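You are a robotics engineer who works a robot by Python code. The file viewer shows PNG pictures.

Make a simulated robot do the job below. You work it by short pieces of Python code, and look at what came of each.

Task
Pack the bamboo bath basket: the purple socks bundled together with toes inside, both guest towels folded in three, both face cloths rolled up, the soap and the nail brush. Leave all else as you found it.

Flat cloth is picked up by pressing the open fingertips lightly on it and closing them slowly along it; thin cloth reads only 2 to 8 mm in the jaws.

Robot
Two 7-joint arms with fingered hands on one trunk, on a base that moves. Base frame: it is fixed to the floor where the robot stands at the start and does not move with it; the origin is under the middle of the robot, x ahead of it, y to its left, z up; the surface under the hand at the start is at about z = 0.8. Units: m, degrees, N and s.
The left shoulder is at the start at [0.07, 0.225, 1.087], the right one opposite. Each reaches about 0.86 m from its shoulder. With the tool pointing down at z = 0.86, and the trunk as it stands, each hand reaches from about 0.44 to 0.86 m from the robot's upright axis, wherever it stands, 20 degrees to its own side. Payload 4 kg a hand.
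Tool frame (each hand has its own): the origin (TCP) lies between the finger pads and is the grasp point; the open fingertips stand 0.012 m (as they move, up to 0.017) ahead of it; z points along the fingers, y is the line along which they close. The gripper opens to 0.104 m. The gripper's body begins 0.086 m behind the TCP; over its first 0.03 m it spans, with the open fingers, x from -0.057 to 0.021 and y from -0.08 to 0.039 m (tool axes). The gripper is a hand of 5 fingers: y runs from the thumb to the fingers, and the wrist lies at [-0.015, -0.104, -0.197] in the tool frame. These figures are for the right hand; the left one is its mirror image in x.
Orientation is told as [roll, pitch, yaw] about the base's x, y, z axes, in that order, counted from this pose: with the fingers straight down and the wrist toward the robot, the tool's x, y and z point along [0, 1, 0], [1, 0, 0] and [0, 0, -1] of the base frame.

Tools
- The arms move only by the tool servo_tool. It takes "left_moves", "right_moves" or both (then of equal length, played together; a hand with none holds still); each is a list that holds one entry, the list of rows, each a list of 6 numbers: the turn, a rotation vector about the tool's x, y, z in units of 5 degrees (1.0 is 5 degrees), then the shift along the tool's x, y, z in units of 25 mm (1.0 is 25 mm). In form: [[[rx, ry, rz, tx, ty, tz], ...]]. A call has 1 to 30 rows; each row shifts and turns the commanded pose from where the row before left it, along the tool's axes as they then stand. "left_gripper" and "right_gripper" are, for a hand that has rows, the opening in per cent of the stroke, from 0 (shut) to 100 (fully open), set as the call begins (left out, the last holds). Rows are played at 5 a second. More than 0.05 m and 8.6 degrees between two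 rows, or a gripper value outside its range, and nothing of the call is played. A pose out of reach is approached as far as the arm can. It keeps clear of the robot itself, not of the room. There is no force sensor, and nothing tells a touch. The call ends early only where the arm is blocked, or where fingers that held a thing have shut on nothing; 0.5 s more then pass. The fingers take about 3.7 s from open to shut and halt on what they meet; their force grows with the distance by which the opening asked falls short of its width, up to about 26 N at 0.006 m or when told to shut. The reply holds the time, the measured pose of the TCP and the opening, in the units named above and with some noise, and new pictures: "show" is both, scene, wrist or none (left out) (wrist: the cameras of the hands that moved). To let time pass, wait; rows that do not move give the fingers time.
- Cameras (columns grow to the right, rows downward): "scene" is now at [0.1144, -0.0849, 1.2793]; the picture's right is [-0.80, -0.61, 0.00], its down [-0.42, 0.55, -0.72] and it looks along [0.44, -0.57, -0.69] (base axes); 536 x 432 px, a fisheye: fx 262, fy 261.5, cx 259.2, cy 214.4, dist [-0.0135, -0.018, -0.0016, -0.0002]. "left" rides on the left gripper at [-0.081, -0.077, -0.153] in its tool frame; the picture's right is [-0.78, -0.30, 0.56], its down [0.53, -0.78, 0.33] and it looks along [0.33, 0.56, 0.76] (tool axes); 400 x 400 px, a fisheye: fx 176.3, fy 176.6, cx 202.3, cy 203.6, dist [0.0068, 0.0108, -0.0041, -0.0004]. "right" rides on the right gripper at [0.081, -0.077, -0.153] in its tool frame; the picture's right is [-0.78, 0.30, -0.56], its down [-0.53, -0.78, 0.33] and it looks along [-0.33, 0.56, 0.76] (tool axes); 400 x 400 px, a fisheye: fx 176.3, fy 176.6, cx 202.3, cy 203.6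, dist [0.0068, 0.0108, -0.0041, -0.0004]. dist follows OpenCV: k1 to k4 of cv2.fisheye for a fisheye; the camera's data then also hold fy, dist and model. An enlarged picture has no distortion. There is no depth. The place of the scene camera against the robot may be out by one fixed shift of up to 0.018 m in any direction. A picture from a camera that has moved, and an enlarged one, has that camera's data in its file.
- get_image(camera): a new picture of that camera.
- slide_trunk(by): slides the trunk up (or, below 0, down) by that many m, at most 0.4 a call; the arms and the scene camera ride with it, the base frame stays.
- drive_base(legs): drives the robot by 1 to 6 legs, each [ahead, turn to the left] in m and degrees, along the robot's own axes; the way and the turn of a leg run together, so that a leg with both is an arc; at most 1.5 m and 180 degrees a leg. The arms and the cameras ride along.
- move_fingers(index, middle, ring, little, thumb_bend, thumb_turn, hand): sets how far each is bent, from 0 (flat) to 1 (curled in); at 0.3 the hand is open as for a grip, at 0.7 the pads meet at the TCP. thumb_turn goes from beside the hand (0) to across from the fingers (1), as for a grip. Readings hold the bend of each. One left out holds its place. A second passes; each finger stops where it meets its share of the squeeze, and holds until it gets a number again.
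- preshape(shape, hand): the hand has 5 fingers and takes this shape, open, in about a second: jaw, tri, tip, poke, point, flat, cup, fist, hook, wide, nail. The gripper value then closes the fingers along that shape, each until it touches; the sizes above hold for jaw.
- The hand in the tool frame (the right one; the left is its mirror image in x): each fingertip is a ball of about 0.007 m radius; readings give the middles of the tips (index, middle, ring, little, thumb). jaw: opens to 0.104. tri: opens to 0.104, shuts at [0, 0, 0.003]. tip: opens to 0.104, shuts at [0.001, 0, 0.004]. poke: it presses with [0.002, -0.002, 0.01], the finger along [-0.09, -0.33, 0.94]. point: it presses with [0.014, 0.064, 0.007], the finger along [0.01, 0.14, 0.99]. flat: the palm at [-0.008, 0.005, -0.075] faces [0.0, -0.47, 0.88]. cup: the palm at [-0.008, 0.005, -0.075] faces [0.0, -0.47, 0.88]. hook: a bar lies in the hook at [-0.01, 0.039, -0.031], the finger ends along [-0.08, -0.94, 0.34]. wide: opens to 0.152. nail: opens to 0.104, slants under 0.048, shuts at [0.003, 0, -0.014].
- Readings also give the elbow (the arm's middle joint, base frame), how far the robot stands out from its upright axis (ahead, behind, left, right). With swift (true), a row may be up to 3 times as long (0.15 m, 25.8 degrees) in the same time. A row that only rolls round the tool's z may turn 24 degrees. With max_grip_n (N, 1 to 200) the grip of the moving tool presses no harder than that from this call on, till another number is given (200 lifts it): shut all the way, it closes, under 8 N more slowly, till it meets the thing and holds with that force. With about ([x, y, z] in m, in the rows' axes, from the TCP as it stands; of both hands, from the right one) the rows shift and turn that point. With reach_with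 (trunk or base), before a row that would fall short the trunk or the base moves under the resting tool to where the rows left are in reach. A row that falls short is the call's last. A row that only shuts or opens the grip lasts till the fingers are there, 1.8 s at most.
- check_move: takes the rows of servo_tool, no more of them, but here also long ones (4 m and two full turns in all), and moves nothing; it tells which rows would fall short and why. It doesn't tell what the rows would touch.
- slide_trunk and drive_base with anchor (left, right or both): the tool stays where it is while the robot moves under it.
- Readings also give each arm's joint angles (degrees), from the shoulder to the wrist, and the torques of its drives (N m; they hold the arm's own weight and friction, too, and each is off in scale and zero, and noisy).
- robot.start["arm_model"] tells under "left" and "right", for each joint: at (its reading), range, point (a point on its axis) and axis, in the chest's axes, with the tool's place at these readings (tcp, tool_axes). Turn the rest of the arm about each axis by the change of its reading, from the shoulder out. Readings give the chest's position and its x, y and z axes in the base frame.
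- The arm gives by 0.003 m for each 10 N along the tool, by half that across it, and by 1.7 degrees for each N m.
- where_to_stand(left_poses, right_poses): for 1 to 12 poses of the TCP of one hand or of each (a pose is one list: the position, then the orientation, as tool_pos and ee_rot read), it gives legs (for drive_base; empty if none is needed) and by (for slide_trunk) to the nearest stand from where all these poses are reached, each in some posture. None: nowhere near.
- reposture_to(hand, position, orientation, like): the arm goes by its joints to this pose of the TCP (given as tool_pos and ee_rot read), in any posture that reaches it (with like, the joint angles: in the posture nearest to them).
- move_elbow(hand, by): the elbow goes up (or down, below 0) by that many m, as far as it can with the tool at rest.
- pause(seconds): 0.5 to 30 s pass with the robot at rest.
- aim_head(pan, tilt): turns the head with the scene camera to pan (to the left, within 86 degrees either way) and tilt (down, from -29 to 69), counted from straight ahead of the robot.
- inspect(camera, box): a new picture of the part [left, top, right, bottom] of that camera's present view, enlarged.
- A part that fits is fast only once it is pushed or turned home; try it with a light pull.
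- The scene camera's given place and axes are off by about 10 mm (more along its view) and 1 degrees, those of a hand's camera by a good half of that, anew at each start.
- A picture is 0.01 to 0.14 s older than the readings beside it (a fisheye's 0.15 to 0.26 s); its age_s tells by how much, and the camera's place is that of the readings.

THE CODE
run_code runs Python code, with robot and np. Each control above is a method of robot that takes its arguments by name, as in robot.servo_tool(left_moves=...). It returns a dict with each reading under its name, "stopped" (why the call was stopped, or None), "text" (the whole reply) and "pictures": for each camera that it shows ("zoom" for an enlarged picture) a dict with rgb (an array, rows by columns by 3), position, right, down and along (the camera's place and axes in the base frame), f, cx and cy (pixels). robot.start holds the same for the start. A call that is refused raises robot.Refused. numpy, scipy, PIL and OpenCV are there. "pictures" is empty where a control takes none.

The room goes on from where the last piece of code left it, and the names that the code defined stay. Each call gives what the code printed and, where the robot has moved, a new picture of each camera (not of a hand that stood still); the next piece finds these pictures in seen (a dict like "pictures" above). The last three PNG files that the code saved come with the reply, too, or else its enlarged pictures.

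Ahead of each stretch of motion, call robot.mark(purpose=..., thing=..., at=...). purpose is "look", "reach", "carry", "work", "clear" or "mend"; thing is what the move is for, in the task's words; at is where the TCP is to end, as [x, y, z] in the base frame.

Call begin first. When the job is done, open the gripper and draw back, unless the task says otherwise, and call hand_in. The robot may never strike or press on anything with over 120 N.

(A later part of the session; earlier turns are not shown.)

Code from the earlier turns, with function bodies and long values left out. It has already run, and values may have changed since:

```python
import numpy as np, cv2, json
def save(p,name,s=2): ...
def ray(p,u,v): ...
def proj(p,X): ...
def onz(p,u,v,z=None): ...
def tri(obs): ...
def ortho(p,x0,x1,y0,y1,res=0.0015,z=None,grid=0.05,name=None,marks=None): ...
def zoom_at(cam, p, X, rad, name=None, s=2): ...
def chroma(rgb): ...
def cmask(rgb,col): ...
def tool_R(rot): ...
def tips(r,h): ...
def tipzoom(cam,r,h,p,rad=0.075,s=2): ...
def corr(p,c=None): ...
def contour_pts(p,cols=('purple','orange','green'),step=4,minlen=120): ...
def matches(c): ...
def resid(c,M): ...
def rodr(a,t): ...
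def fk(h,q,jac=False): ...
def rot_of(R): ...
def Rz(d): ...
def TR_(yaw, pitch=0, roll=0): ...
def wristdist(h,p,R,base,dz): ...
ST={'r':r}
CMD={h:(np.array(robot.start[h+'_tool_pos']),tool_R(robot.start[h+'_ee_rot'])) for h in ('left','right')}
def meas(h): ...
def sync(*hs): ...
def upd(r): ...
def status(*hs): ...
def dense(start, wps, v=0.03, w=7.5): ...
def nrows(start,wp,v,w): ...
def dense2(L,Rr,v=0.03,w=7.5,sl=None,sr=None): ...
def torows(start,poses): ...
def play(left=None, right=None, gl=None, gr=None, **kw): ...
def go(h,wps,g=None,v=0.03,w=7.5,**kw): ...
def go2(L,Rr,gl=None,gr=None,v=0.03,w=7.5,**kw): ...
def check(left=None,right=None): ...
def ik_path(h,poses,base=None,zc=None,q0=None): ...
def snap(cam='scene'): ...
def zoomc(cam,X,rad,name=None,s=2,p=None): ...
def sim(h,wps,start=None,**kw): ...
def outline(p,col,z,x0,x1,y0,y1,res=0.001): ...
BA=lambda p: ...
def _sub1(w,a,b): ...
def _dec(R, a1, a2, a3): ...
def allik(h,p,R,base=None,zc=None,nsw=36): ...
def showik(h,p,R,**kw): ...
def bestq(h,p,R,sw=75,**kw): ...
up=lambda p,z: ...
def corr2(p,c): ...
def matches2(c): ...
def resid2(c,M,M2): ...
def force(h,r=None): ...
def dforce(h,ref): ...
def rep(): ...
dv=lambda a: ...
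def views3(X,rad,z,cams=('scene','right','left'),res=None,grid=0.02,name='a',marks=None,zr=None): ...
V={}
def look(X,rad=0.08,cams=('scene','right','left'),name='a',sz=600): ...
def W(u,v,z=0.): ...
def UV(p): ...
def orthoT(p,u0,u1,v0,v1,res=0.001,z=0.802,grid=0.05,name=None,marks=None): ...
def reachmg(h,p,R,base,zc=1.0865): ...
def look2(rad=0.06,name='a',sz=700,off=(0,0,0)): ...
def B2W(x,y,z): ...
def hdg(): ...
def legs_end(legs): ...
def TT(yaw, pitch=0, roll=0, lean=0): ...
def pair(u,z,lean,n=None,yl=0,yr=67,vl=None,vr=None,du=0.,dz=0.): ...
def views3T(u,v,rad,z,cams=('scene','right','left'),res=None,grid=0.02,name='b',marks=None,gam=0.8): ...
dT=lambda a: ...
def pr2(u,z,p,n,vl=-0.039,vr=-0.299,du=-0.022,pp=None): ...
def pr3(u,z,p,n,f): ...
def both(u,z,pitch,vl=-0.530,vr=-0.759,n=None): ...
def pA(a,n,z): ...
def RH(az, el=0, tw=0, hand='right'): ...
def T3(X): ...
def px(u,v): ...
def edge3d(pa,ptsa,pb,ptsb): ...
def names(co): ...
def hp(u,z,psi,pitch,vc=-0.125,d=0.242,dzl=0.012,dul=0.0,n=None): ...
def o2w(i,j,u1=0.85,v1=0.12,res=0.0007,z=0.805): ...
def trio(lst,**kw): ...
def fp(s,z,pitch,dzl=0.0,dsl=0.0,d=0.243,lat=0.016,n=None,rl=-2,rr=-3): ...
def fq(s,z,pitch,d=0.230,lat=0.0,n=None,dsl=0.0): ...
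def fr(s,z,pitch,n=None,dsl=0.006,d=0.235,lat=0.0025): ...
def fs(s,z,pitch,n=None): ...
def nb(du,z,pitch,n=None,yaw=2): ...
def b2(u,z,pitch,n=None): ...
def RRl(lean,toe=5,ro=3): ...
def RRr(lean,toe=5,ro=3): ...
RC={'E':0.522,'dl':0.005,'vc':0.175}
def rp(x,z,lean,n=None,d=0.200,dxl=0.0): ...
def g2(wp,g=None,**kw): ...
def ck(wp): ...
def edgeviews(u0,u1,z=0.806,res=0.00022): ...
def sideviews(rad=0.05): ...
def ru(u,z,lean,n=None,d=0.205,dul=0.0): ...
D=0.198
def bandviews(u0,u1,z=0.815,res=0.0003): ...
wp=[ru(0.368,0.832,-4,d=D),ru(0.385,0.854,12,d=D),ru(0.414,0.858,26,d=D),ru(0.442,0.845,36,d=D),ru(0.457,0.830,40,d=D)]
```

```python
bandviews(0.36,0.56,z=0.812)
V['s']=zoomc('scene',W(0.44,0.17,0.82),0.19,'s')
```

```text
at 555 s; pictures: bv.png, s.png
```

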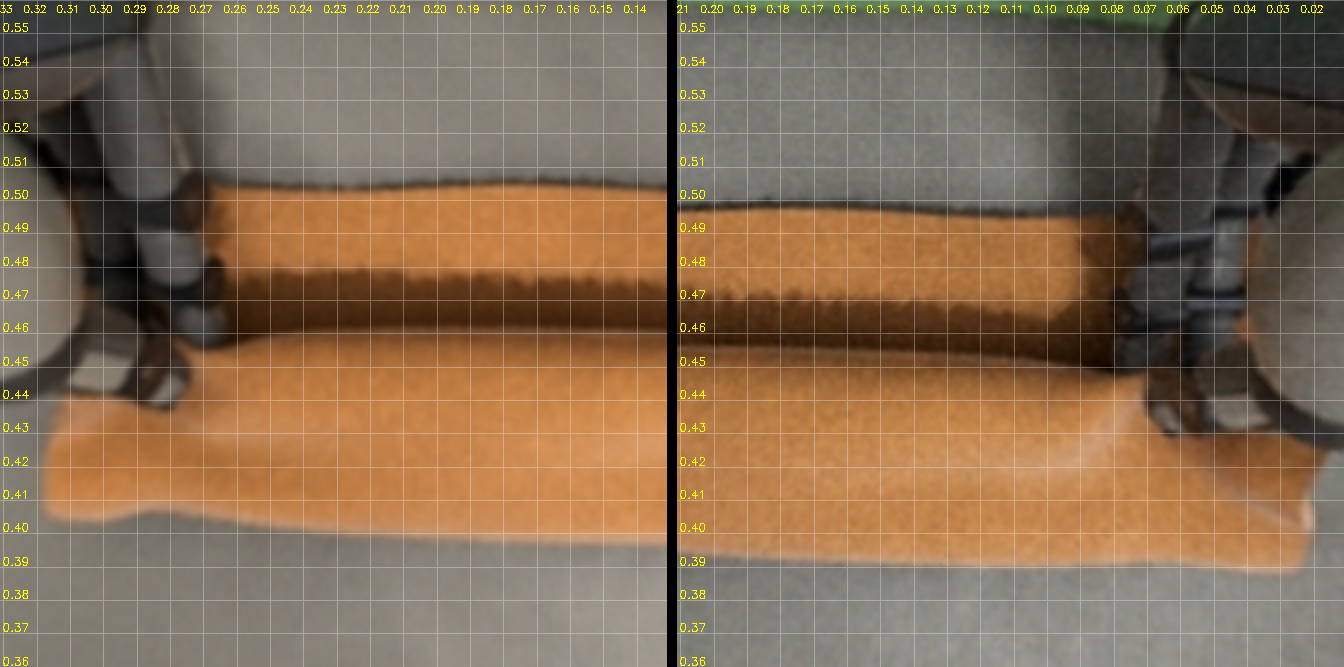

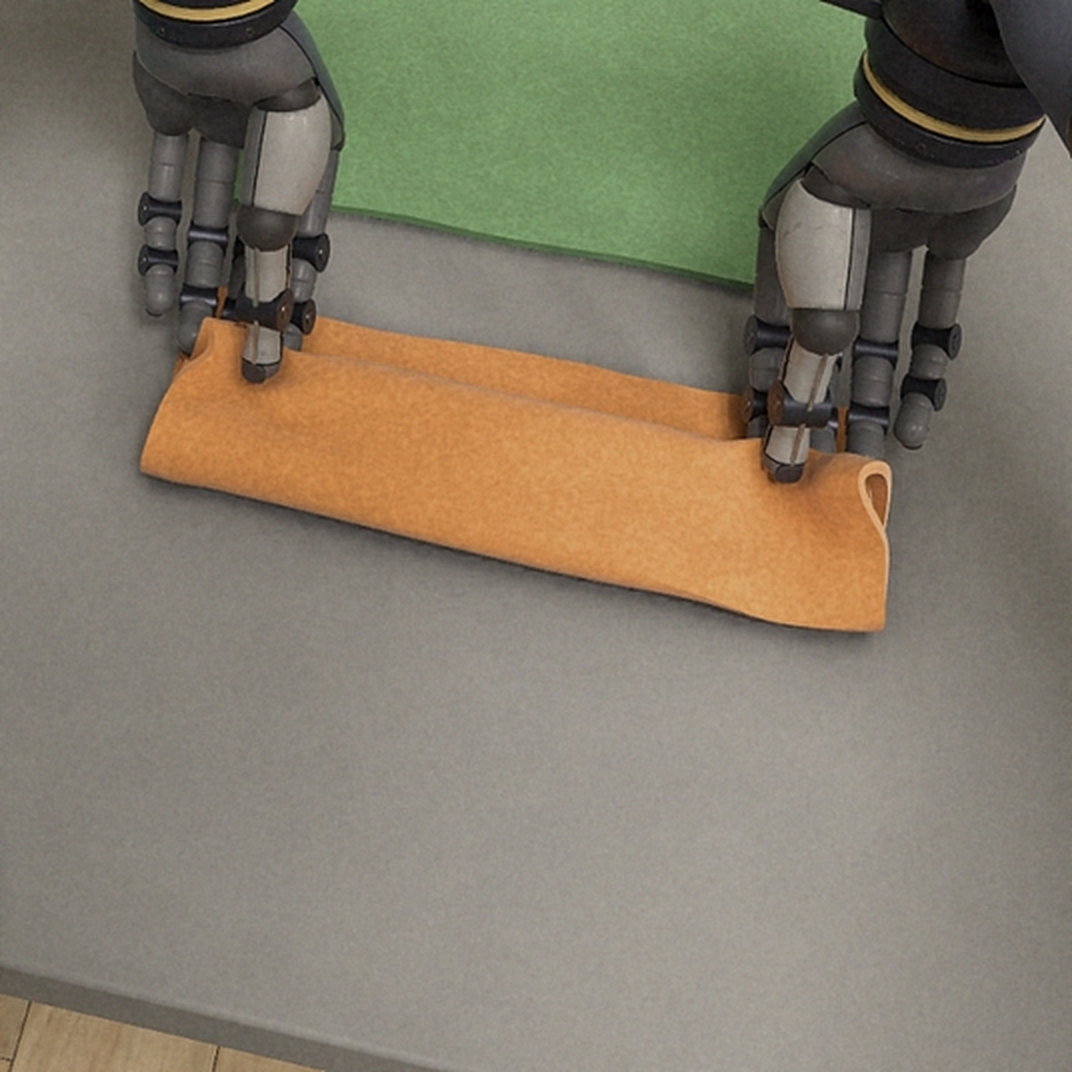

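```python
robot.mark(purpose='clear',thing='orange face cloth roll',at=W(0.470,RC['vc'],0.824).tolist())
g2([ru(0.462,0.826,22,3,d=D),ru(0.470,0.8235,2,4,d=D),ru(0.470,0.8235,2,1,d=D)],g=0.034)
rep()
for h in ('left','right'): print(h,[np.round(T3(t),4).tolist() for t in tips(ST['r'],h)])
look2(0.09,'a')
V['s']=zoomc('scene',W(0.44,0.17,0.82),0.19,'s')
```

```text
left z 0.8244 err [ 0.4 -0.7  0.9] F [-2.5  0.6  0.8] tipz [0.8129 0.812  0.815 ] w 0.0351 [-4.3, 1.8, -12.7]
right z 0.8242 err [-1.5  1.1  0.7] F [-3.5 -1.1  0.6] tipz [0.8126 0.812  0.8153] w 0.0335 [0.1, 1.8, -2.4]
left [[0.496, 0.2606, 0.8199], [0.4972, 0.278, 0.819], [0.4999, 0.2945, 0.8216], [0.5035, 0.3086, 0.8323], [0.4465, 0.271, 0.822]]
right [[0.4917, 0.0813, 0.8196], [0.4937, 0.0645, 0.819], [0.4954, 0.0484, 0.823], [0.4988, 0.032, 0.8351], [0.4437, 0.0715, 0.8223]]
at 557 s; pictures: scene, right, left, a.png, s.png
```

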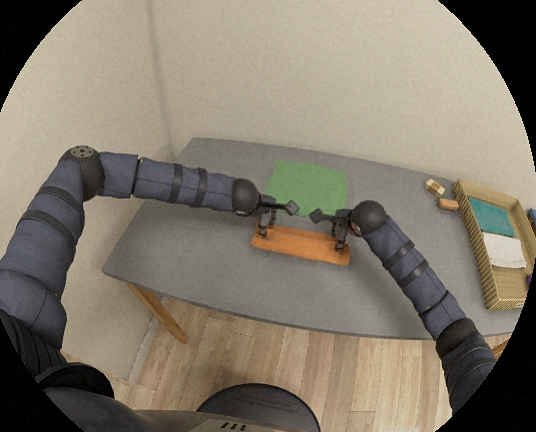

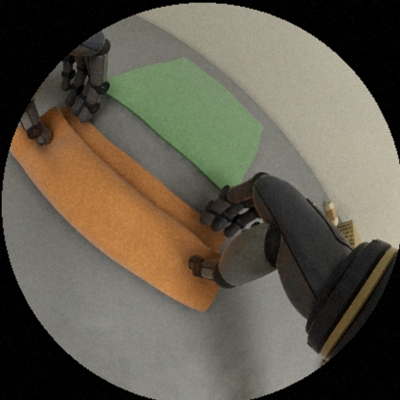

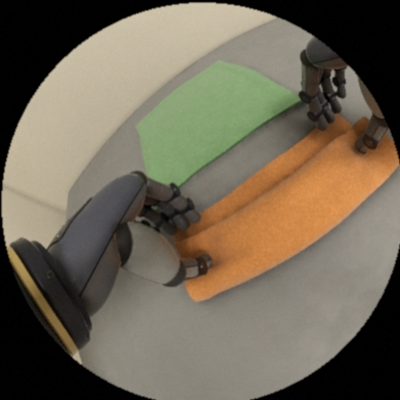

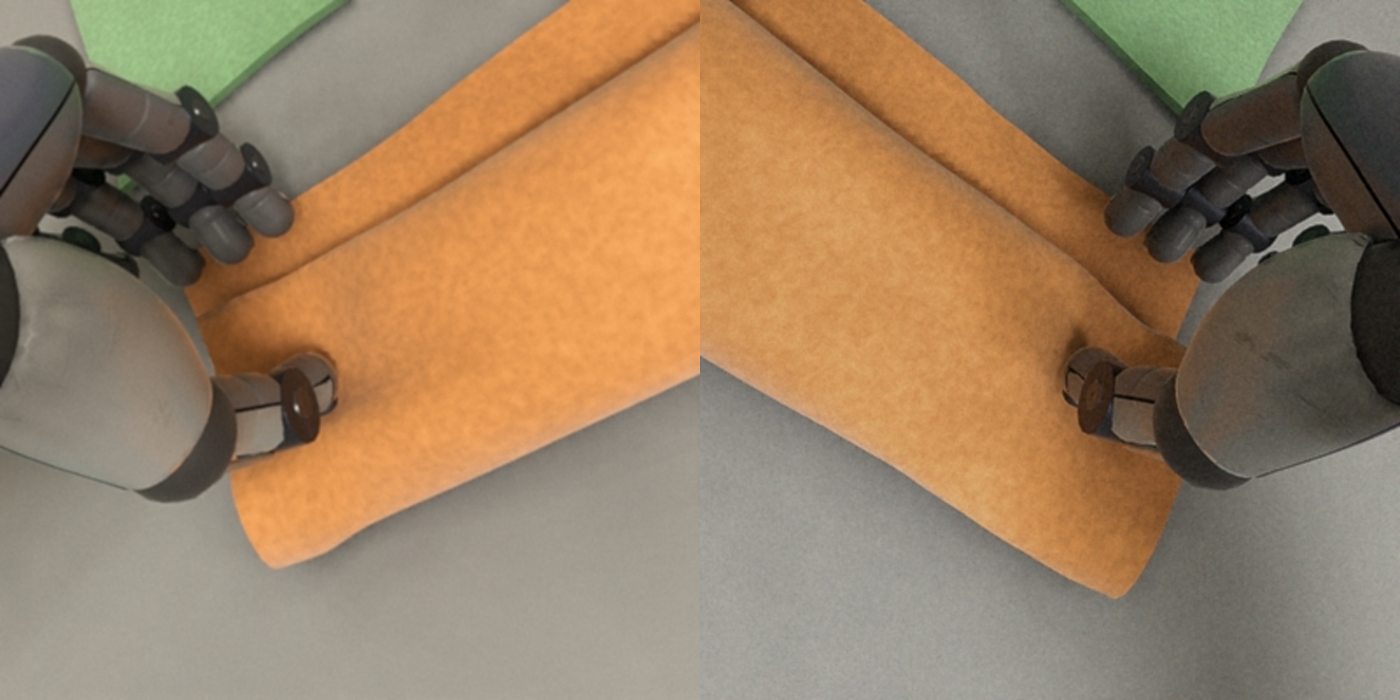

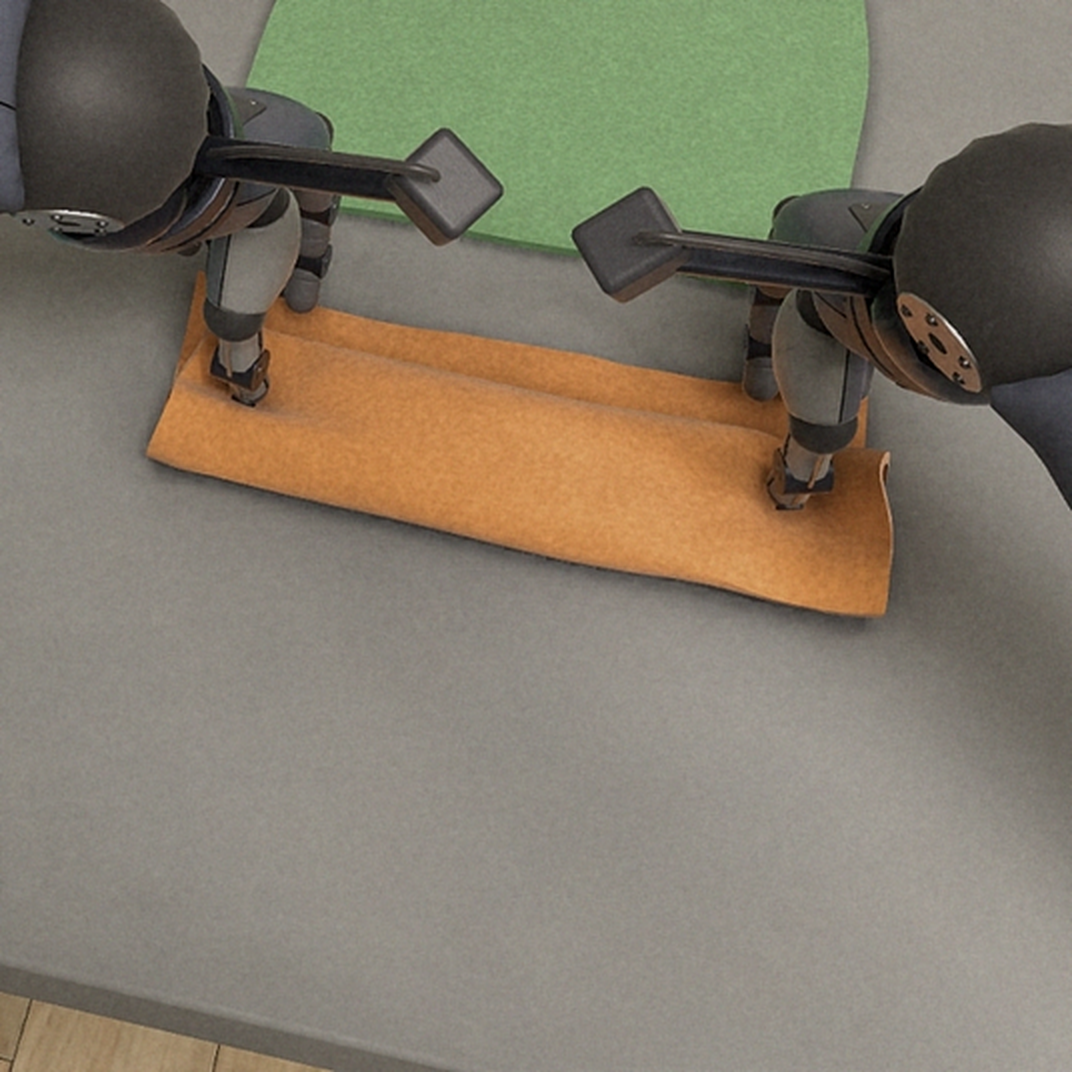

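```python
robot.mark(purpose='clear',thing='orange face cloth roll',at=W(0.455,RC['vc'],0.858).tolist())
g2([ru(0.470,0.840,1,3,d=D),ru(0.455,0.858,-3,3,d=D)])
bandviews(0.36,0.56,z=0.815)
V['s']=zoomc('scene',W(0.44,0.17,0.82),0.19,'s')
look2(0.10,'a',off=(0,0,-0.03))
```

```text
at 559 s; pictures: scene, right, left, bv.png, s.png, a.png
```

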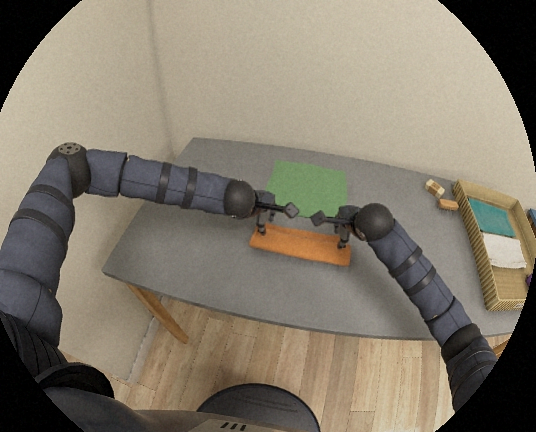

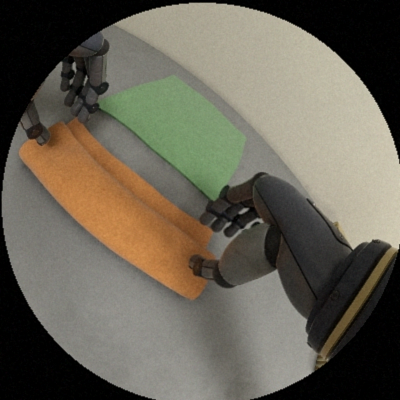

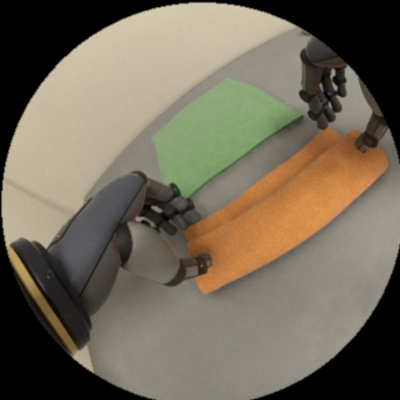

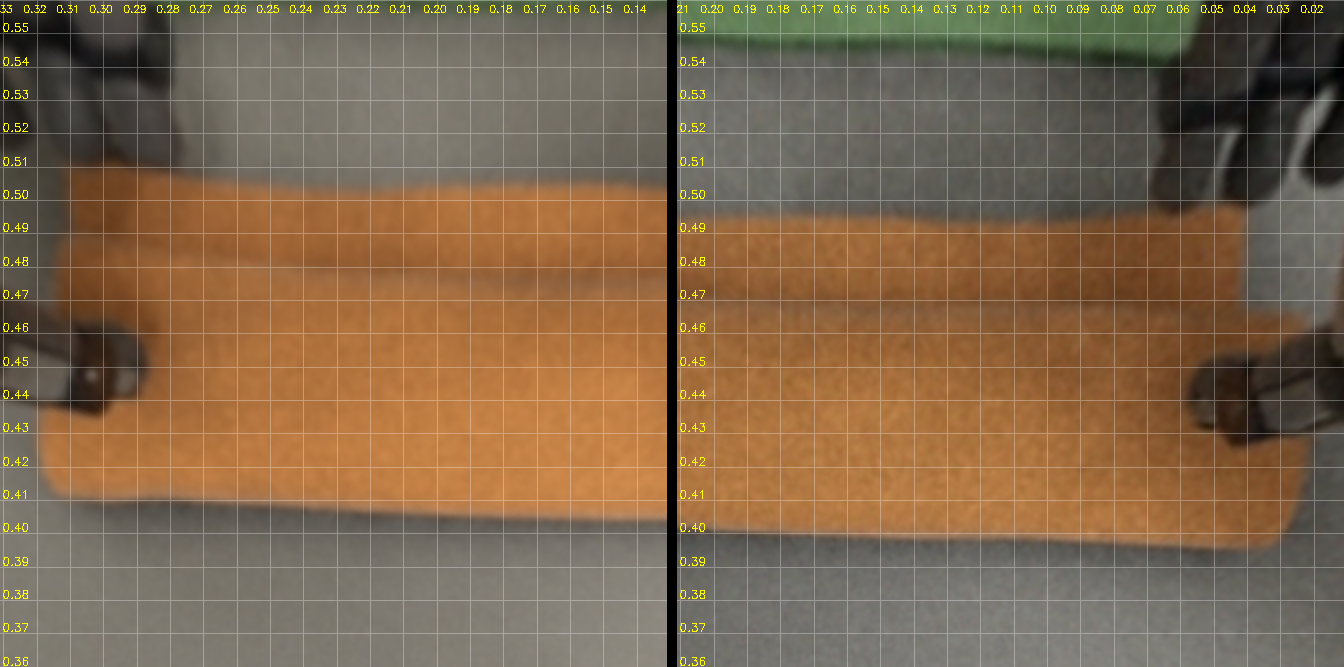

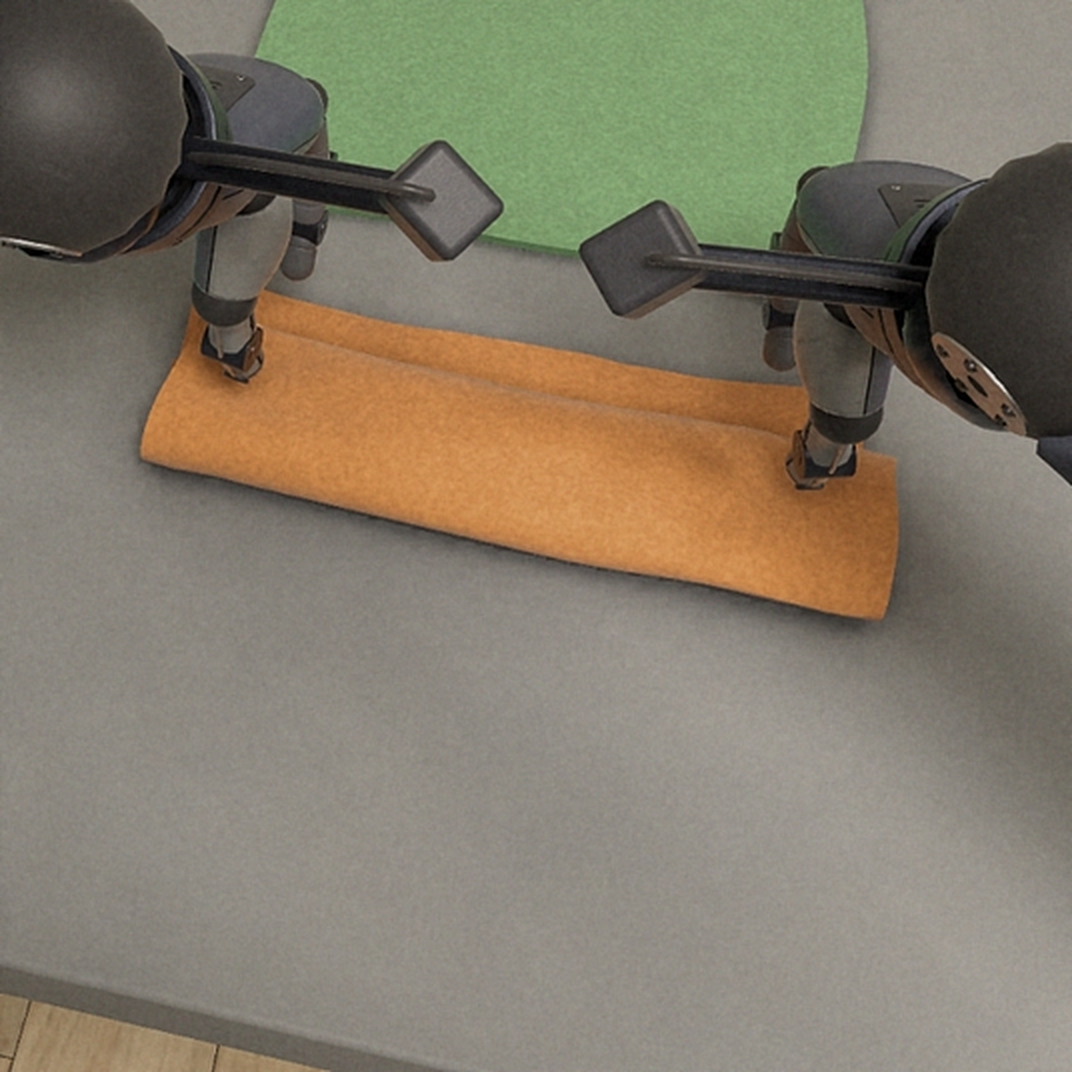

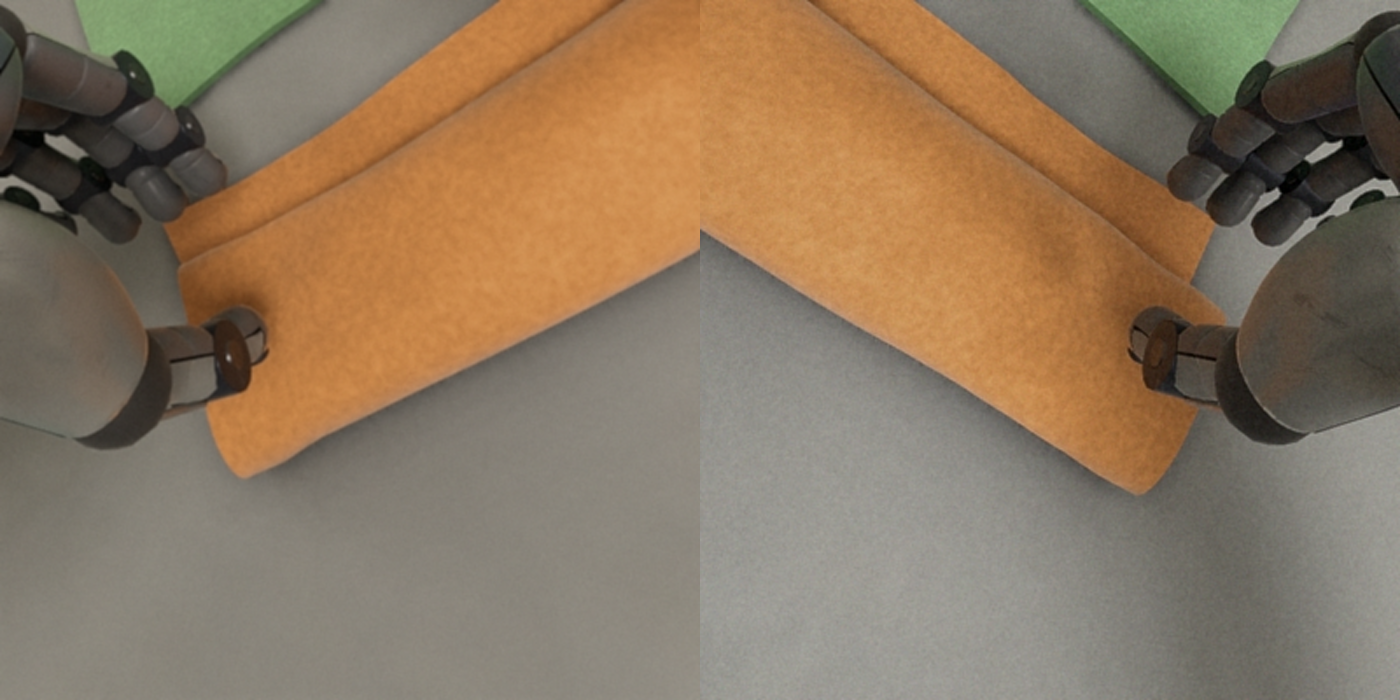

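```python
RC['dl']=0.004
wp=[ru(0.440,0.858,-4,5,d=D),ru(0.436,0.850,-4,4,d=D),ru(0.436,0.826,-4,3,d=D),ru(0.436,0.8165,-4,2,d=D)]
ck(wp)
robot.mark(purpose='reach',thing='orange face cloth roll',at=W(0.436,RC['vc'],0.8165).tolist())
g2(wp,g=0.084)
rep()
for h in ('left','right'): print(h,[np.round(T3(t),4).tolist() for t in tips(ST['r'],h)])
look2(0.09,'a')
```

```text
every row is in reach
left fingertips at the last pose, as now bent (base frame): [[0.495, 0.197, 0.815], [0.498, 0.213, 0.814], [0.503, 0.23, 0.817], [0.507, 0.244, 0.828], [0.448, 0.213, 0.812]]
right fingertips at the last pose, as now bent (base frame): [[0.465, 0.019, 0.814], [0.465, 0.002, 0.814], [0.464, -0.013, 0.819], [0.464, -0.029, 0.831], [0.416, 0.016, 0.812]]
left z 0.817 err [ 1.4 -1.1  0.5] F [ 1.4 -1.3 -2.4] tipz [0.8106 0.8094 0.803 ] w 0.0846 [-3.7, -4.2, -12.7]
right z 0.8172 err [-0.7  0.8  0.7] F [ 0.8 -0.3 -1.4] tipz [0.8104 0.8103 0.8042] w 0.085 [-0.4, -4.1, -2.5]
left [[0.4889, 0.2587, 0.8176], [0.4913, 0.2754, 0.8164], [0.4942, 0.2922, 0.818], [0.4933, 0.3086, 0.8329], [0.3911, 0.2727, 0.81]]
right [[0.4838, 0.0824, 0.8174], [0.485, 0.0662, 0.8173], [0.4856, 0.0496, 0.8215], [0.487, 0.0345, 0.8362], [0.3863, 0.0688, 0.8112]]
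at 563 s; pictures: scene, right, left, a.png
```

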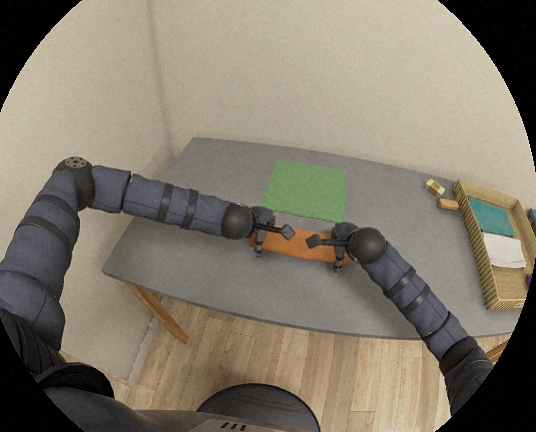

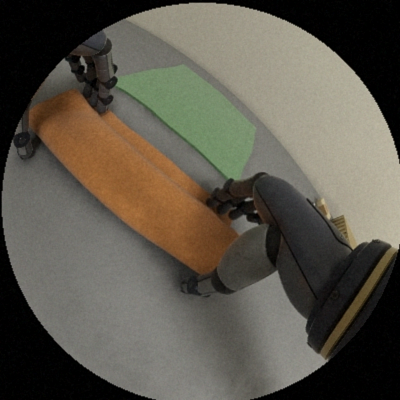

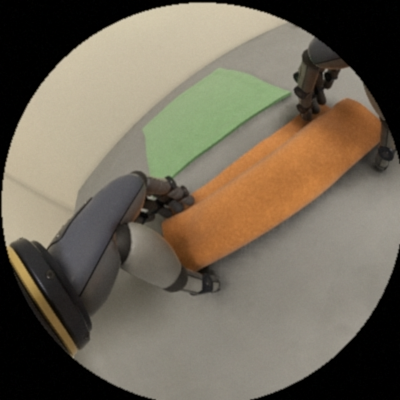

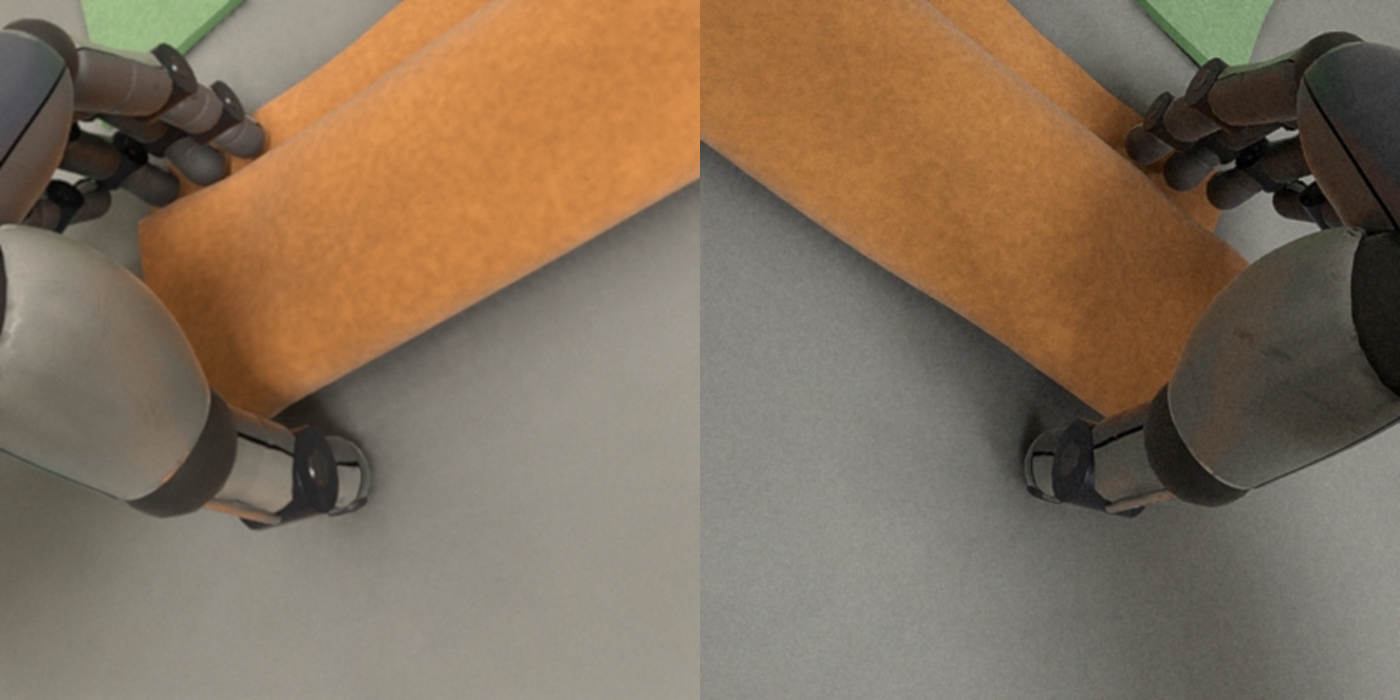

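```python
status(); print(RC); print({h:np.round(T3(CMD[h][0]),4).tolist() for h in CMD})
```

```text
left [0.4732 0.2083 0.817 ] rot [-3.7, -4.2, -12.7] err mm [ 1.4 -1.1  0.5] deg 0.2 w 0.0846 q [82.5, 33.9, -115.2, 99.0, 29.8, -50.7, 94.4] elb [0.288, 0.524, 1.153]
right [0.441  0.0145 0.8172] rot [-0.4, -4.1, -2.5] err mm [-0.7  0.8  0.7] deg 0.2 w 0.085 q [37.1, 24.7, -53.3, 98.0, 13.9, -72.8, 48.0] elb [0.091, -0.197, 0.961]
t 562.5 base [-0.1157, 0.1881, -8.8] chest z 1.1981
{'E': 0.522, 'dl': 0.004, 'vc': 0.171}
{'left': [0.44, 0.27, 0.8165], 'right': [0.436, 0.072, 0.8165]}
at 563 s; pictures: none, as the robot has not moved
```

```python
robot.mark(purpose='work',thing='orange face cloth: snug the roll',at=W(0.4195,RC['vc'],0.817).tolist())
g2([ru(0.4195,0.817,-5,9,d=D),ru(0.4195,0.817,-5,1,d=D)],g=0.036)
rep()
for h in ('left','right'): print(h,[np.round(T3(t),4).tolist() for t in tips(ST['r'],h)])
look2(0.09,'a')
bandviews(0.35,0.55,z=0.812)
V['s']=zoomc('scene',W(0.43,0.17,0.82),0.19,'s')
```

```text
left z 0.817 err [ 1.3 -0.8  0. ] F [ 1.  -1.1 -0.7] tipz [0.8076 0.8061 0.8062] w 0.0175 [-3.4, -5.1, -12.3]
right z 0.8176 err [-0.3  1.3  0.6] F [ 0.2 -0.1  0.2] tipz [0.8086 0.8081 0.8074] w 0.0195 [-0.3, -4.6, -2.5]
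left [[0.4369, 0.2617, 0.8146], [0.4385, 0.2792, 0.8131], [0.4352, 0.2956, 0.8148], [0.4364, 0.3126, 0.827], [0.4058, 0.2698, 0.8132]]
right [[0.4337, 0.0797, 0.8156], [0.4365, 0.0638, 0.8151], [0.4321, 0.0476, 0.818], [0.4338, 0.0315, 0.8311], [0.4016, 0.0716, 0.8144]]
at 565 s; pictures: scene, right, left, a.png, bv.png, s.png
```

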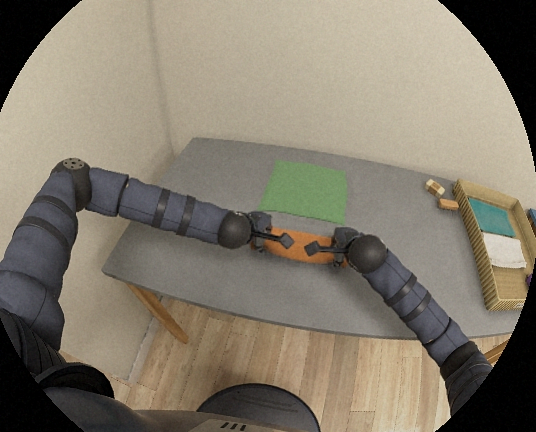

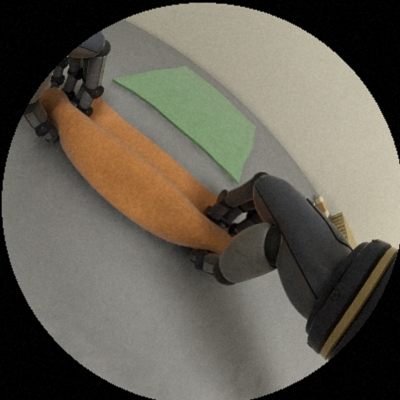

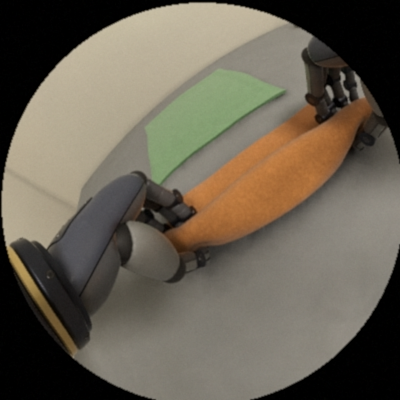

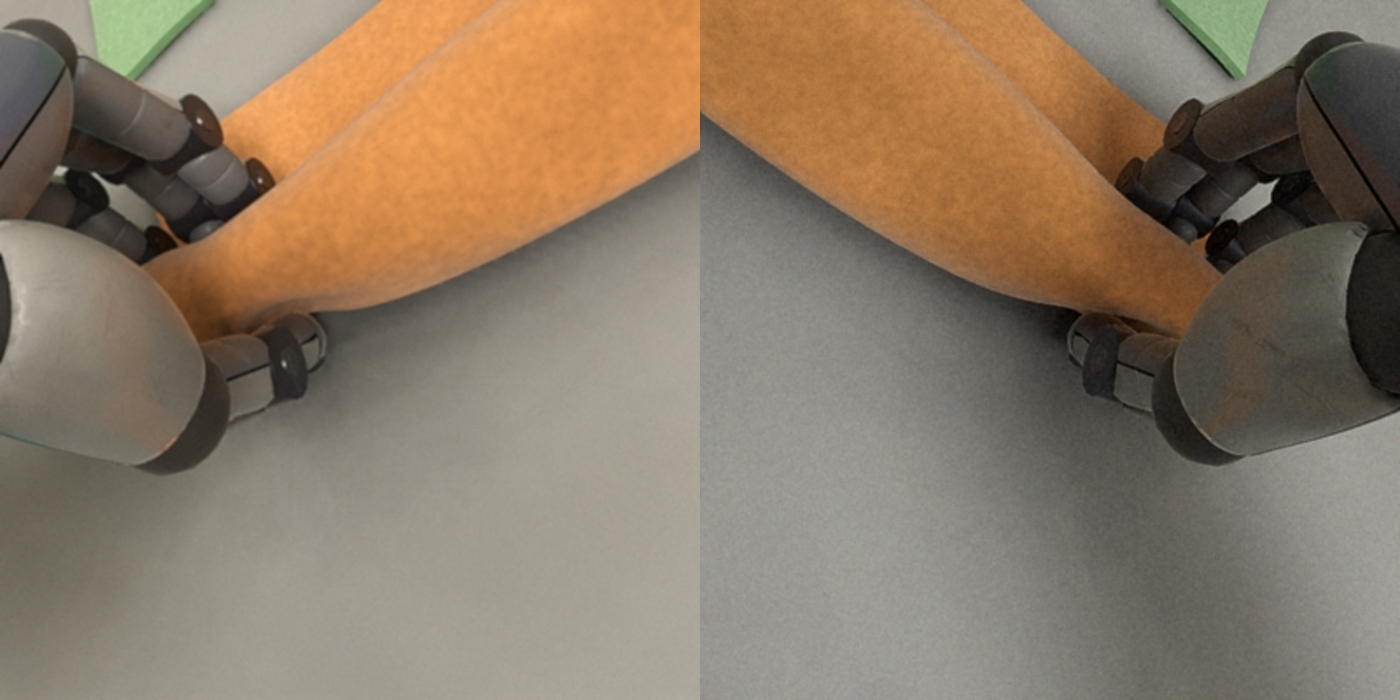

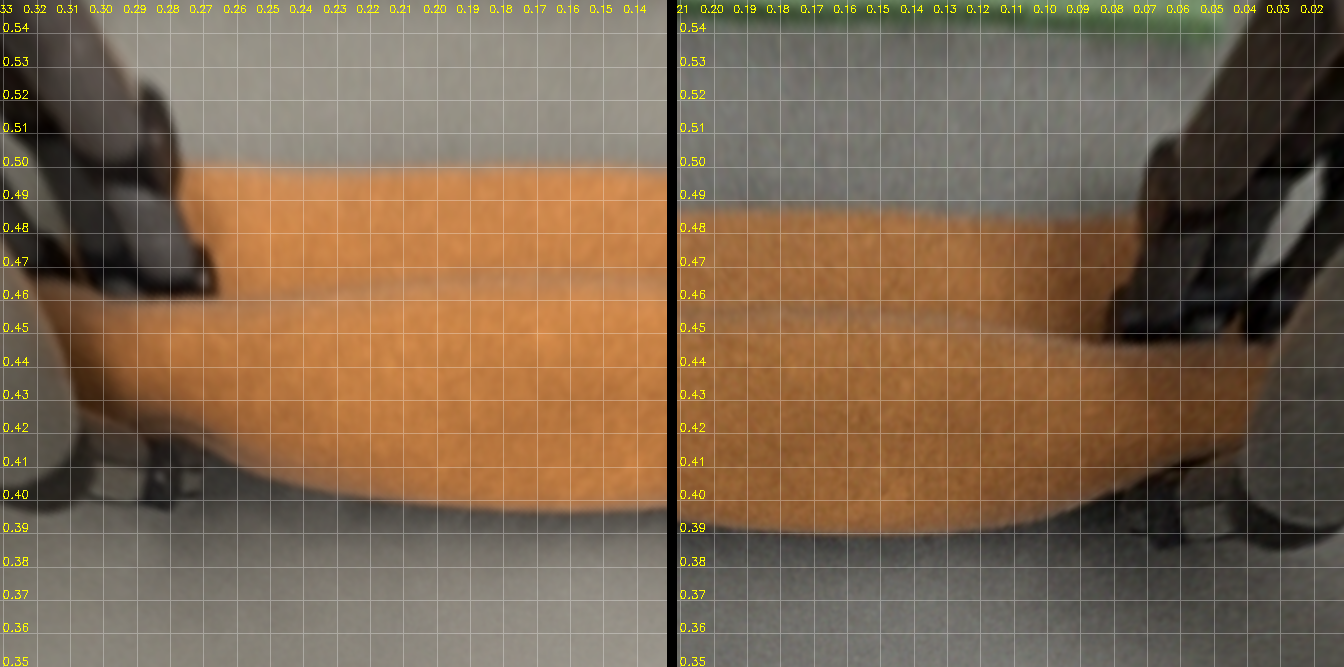

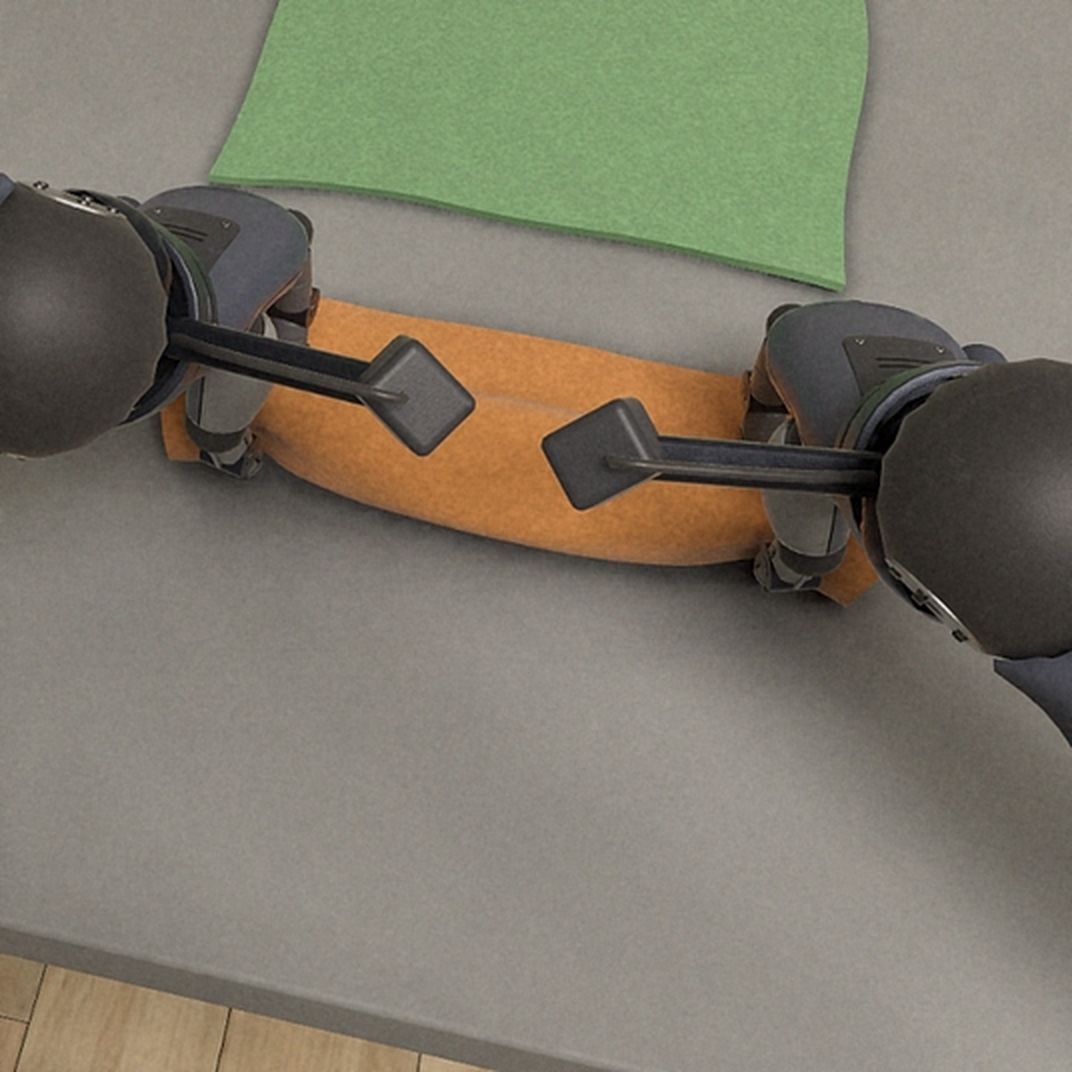

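```python
def rv(u,z,lean,vc,n=None,d=None,dl=None):
    d=d or D; dl=RC['dl'] if dl is None else dl
    l=(W(u+dl,vc+d/2,z),TT(-5,0,-4,lean)); r=(W(u,vc-d/2,z),TT(5,0,0,lean))
    if n: l=l+(n,); r=r+(n,)
    return l,r
for uu in (0.33,0.30):
    print('u',uu)
    ck([rv(0.40,0.822,-3,0.12),rv(uu,0.822,15,-0.125),rv(uu+0.015,0.825,42,-0.125),rv(uu+0.06,0.832,10,-0.125),rv(uu+0.12,0.83,0,-0.125)])
```

```text
u 0.33
every row is in reach
left fingertips at the last pose, as now bent (base frame): [[0.457, -0.096, 0.827], [0.462, -0.08, 0.826], [0.461, -0.062, 0.828], [0.465, -0.047, 0.84], [0.428, -0.084, 0.829]]
right fingertips at the last pose, as now bent (base frame): [[0.431, -0.275, 0.826], [0.431, -0.292, 0.826], [0.425, -0.308, 0.829], [0.426, -0.324, 0.842], [0.398, -0.28, 0.828]]
u 0.3
every row is in reach
left fingertips at the last pose, as now bent (base frame): [[0.428, -0.092, 0.827], [0.432, -0.076, 0.826], [0.431, -0.058, 0.828], [0.436, -0.043, 0.84], [0.399, -0.08, 0.829]]
right fingertips at the last pose, as now bent (base frame): [[0.401, -0.271, 0.826], [0.402, -0.288, 0.826], [0.395, -0.304, 0.829], [0.396, -0.32, 0.842], [0.368, -0.276, 0.828]]
at 565 s; pictures: scene
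```

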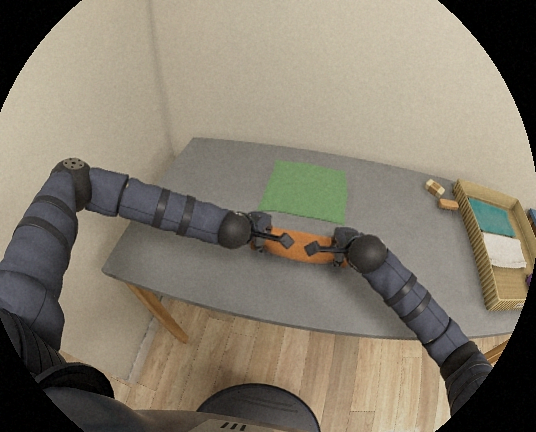

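```python
VO=-0.128
robot.mark(purpose='work',thing='orange face cloth: last part-turn',at=W(0.335,VO,0.829).tolist())
wp=[rv(0.405,0.822,-3,0.14),rv(0.345,0.824,10,-0.07),rv(0.330,0.825,20,VO),rv(0.338,0.829,43,VO)]
g2(wp,v=0.025,w=6)
rep()
for h in ('left','right'): print(h,[np.round(T3(t),4).tolist() for t in tips(ST['r'],h)])
RC['vc']=VO
look2(0.09,'a')
bandviews(0.27,0.47,z=0.812)
V['s']=zoomc('scene',W(0.35,VO,0.82),0.19,'s')
```

```text
left z 0.8285 err [ 0.3 -1.1 -0.5] F [ 2.5  0.4 -3. ] tipz [0.8113 0.8089 0.8329] w 0.0172 [-8.4, 40.7, -14.2]
right z 0.8297 err [0.1 0.9 0.7] F [ 4.1  5.5 -3.3] tipz [0.8104 0.8096 0.8335] w 0.0191 [4.4, 43.1, -0.6]
left [[0.3491, -0.0378, 0.8183], [0.3491, -0.0203, 0.8159], [0.3476, -0.0026, 0.8202], [0.3577, 0.0131, 0.8268], [0.3263, -0.0279, 0.8399]]
right [[0.3463, -0.2197, 0.8174], [0.3467, -0.2357, 0.8166], [0.3472, -0.2517, 0.8204], [0.3582, -0.2678, 0.828], [0.3226, -0.2278, 0.8405]]
at 570 s; pictures: scene, right, left, a.png, bv.png, s.png
```

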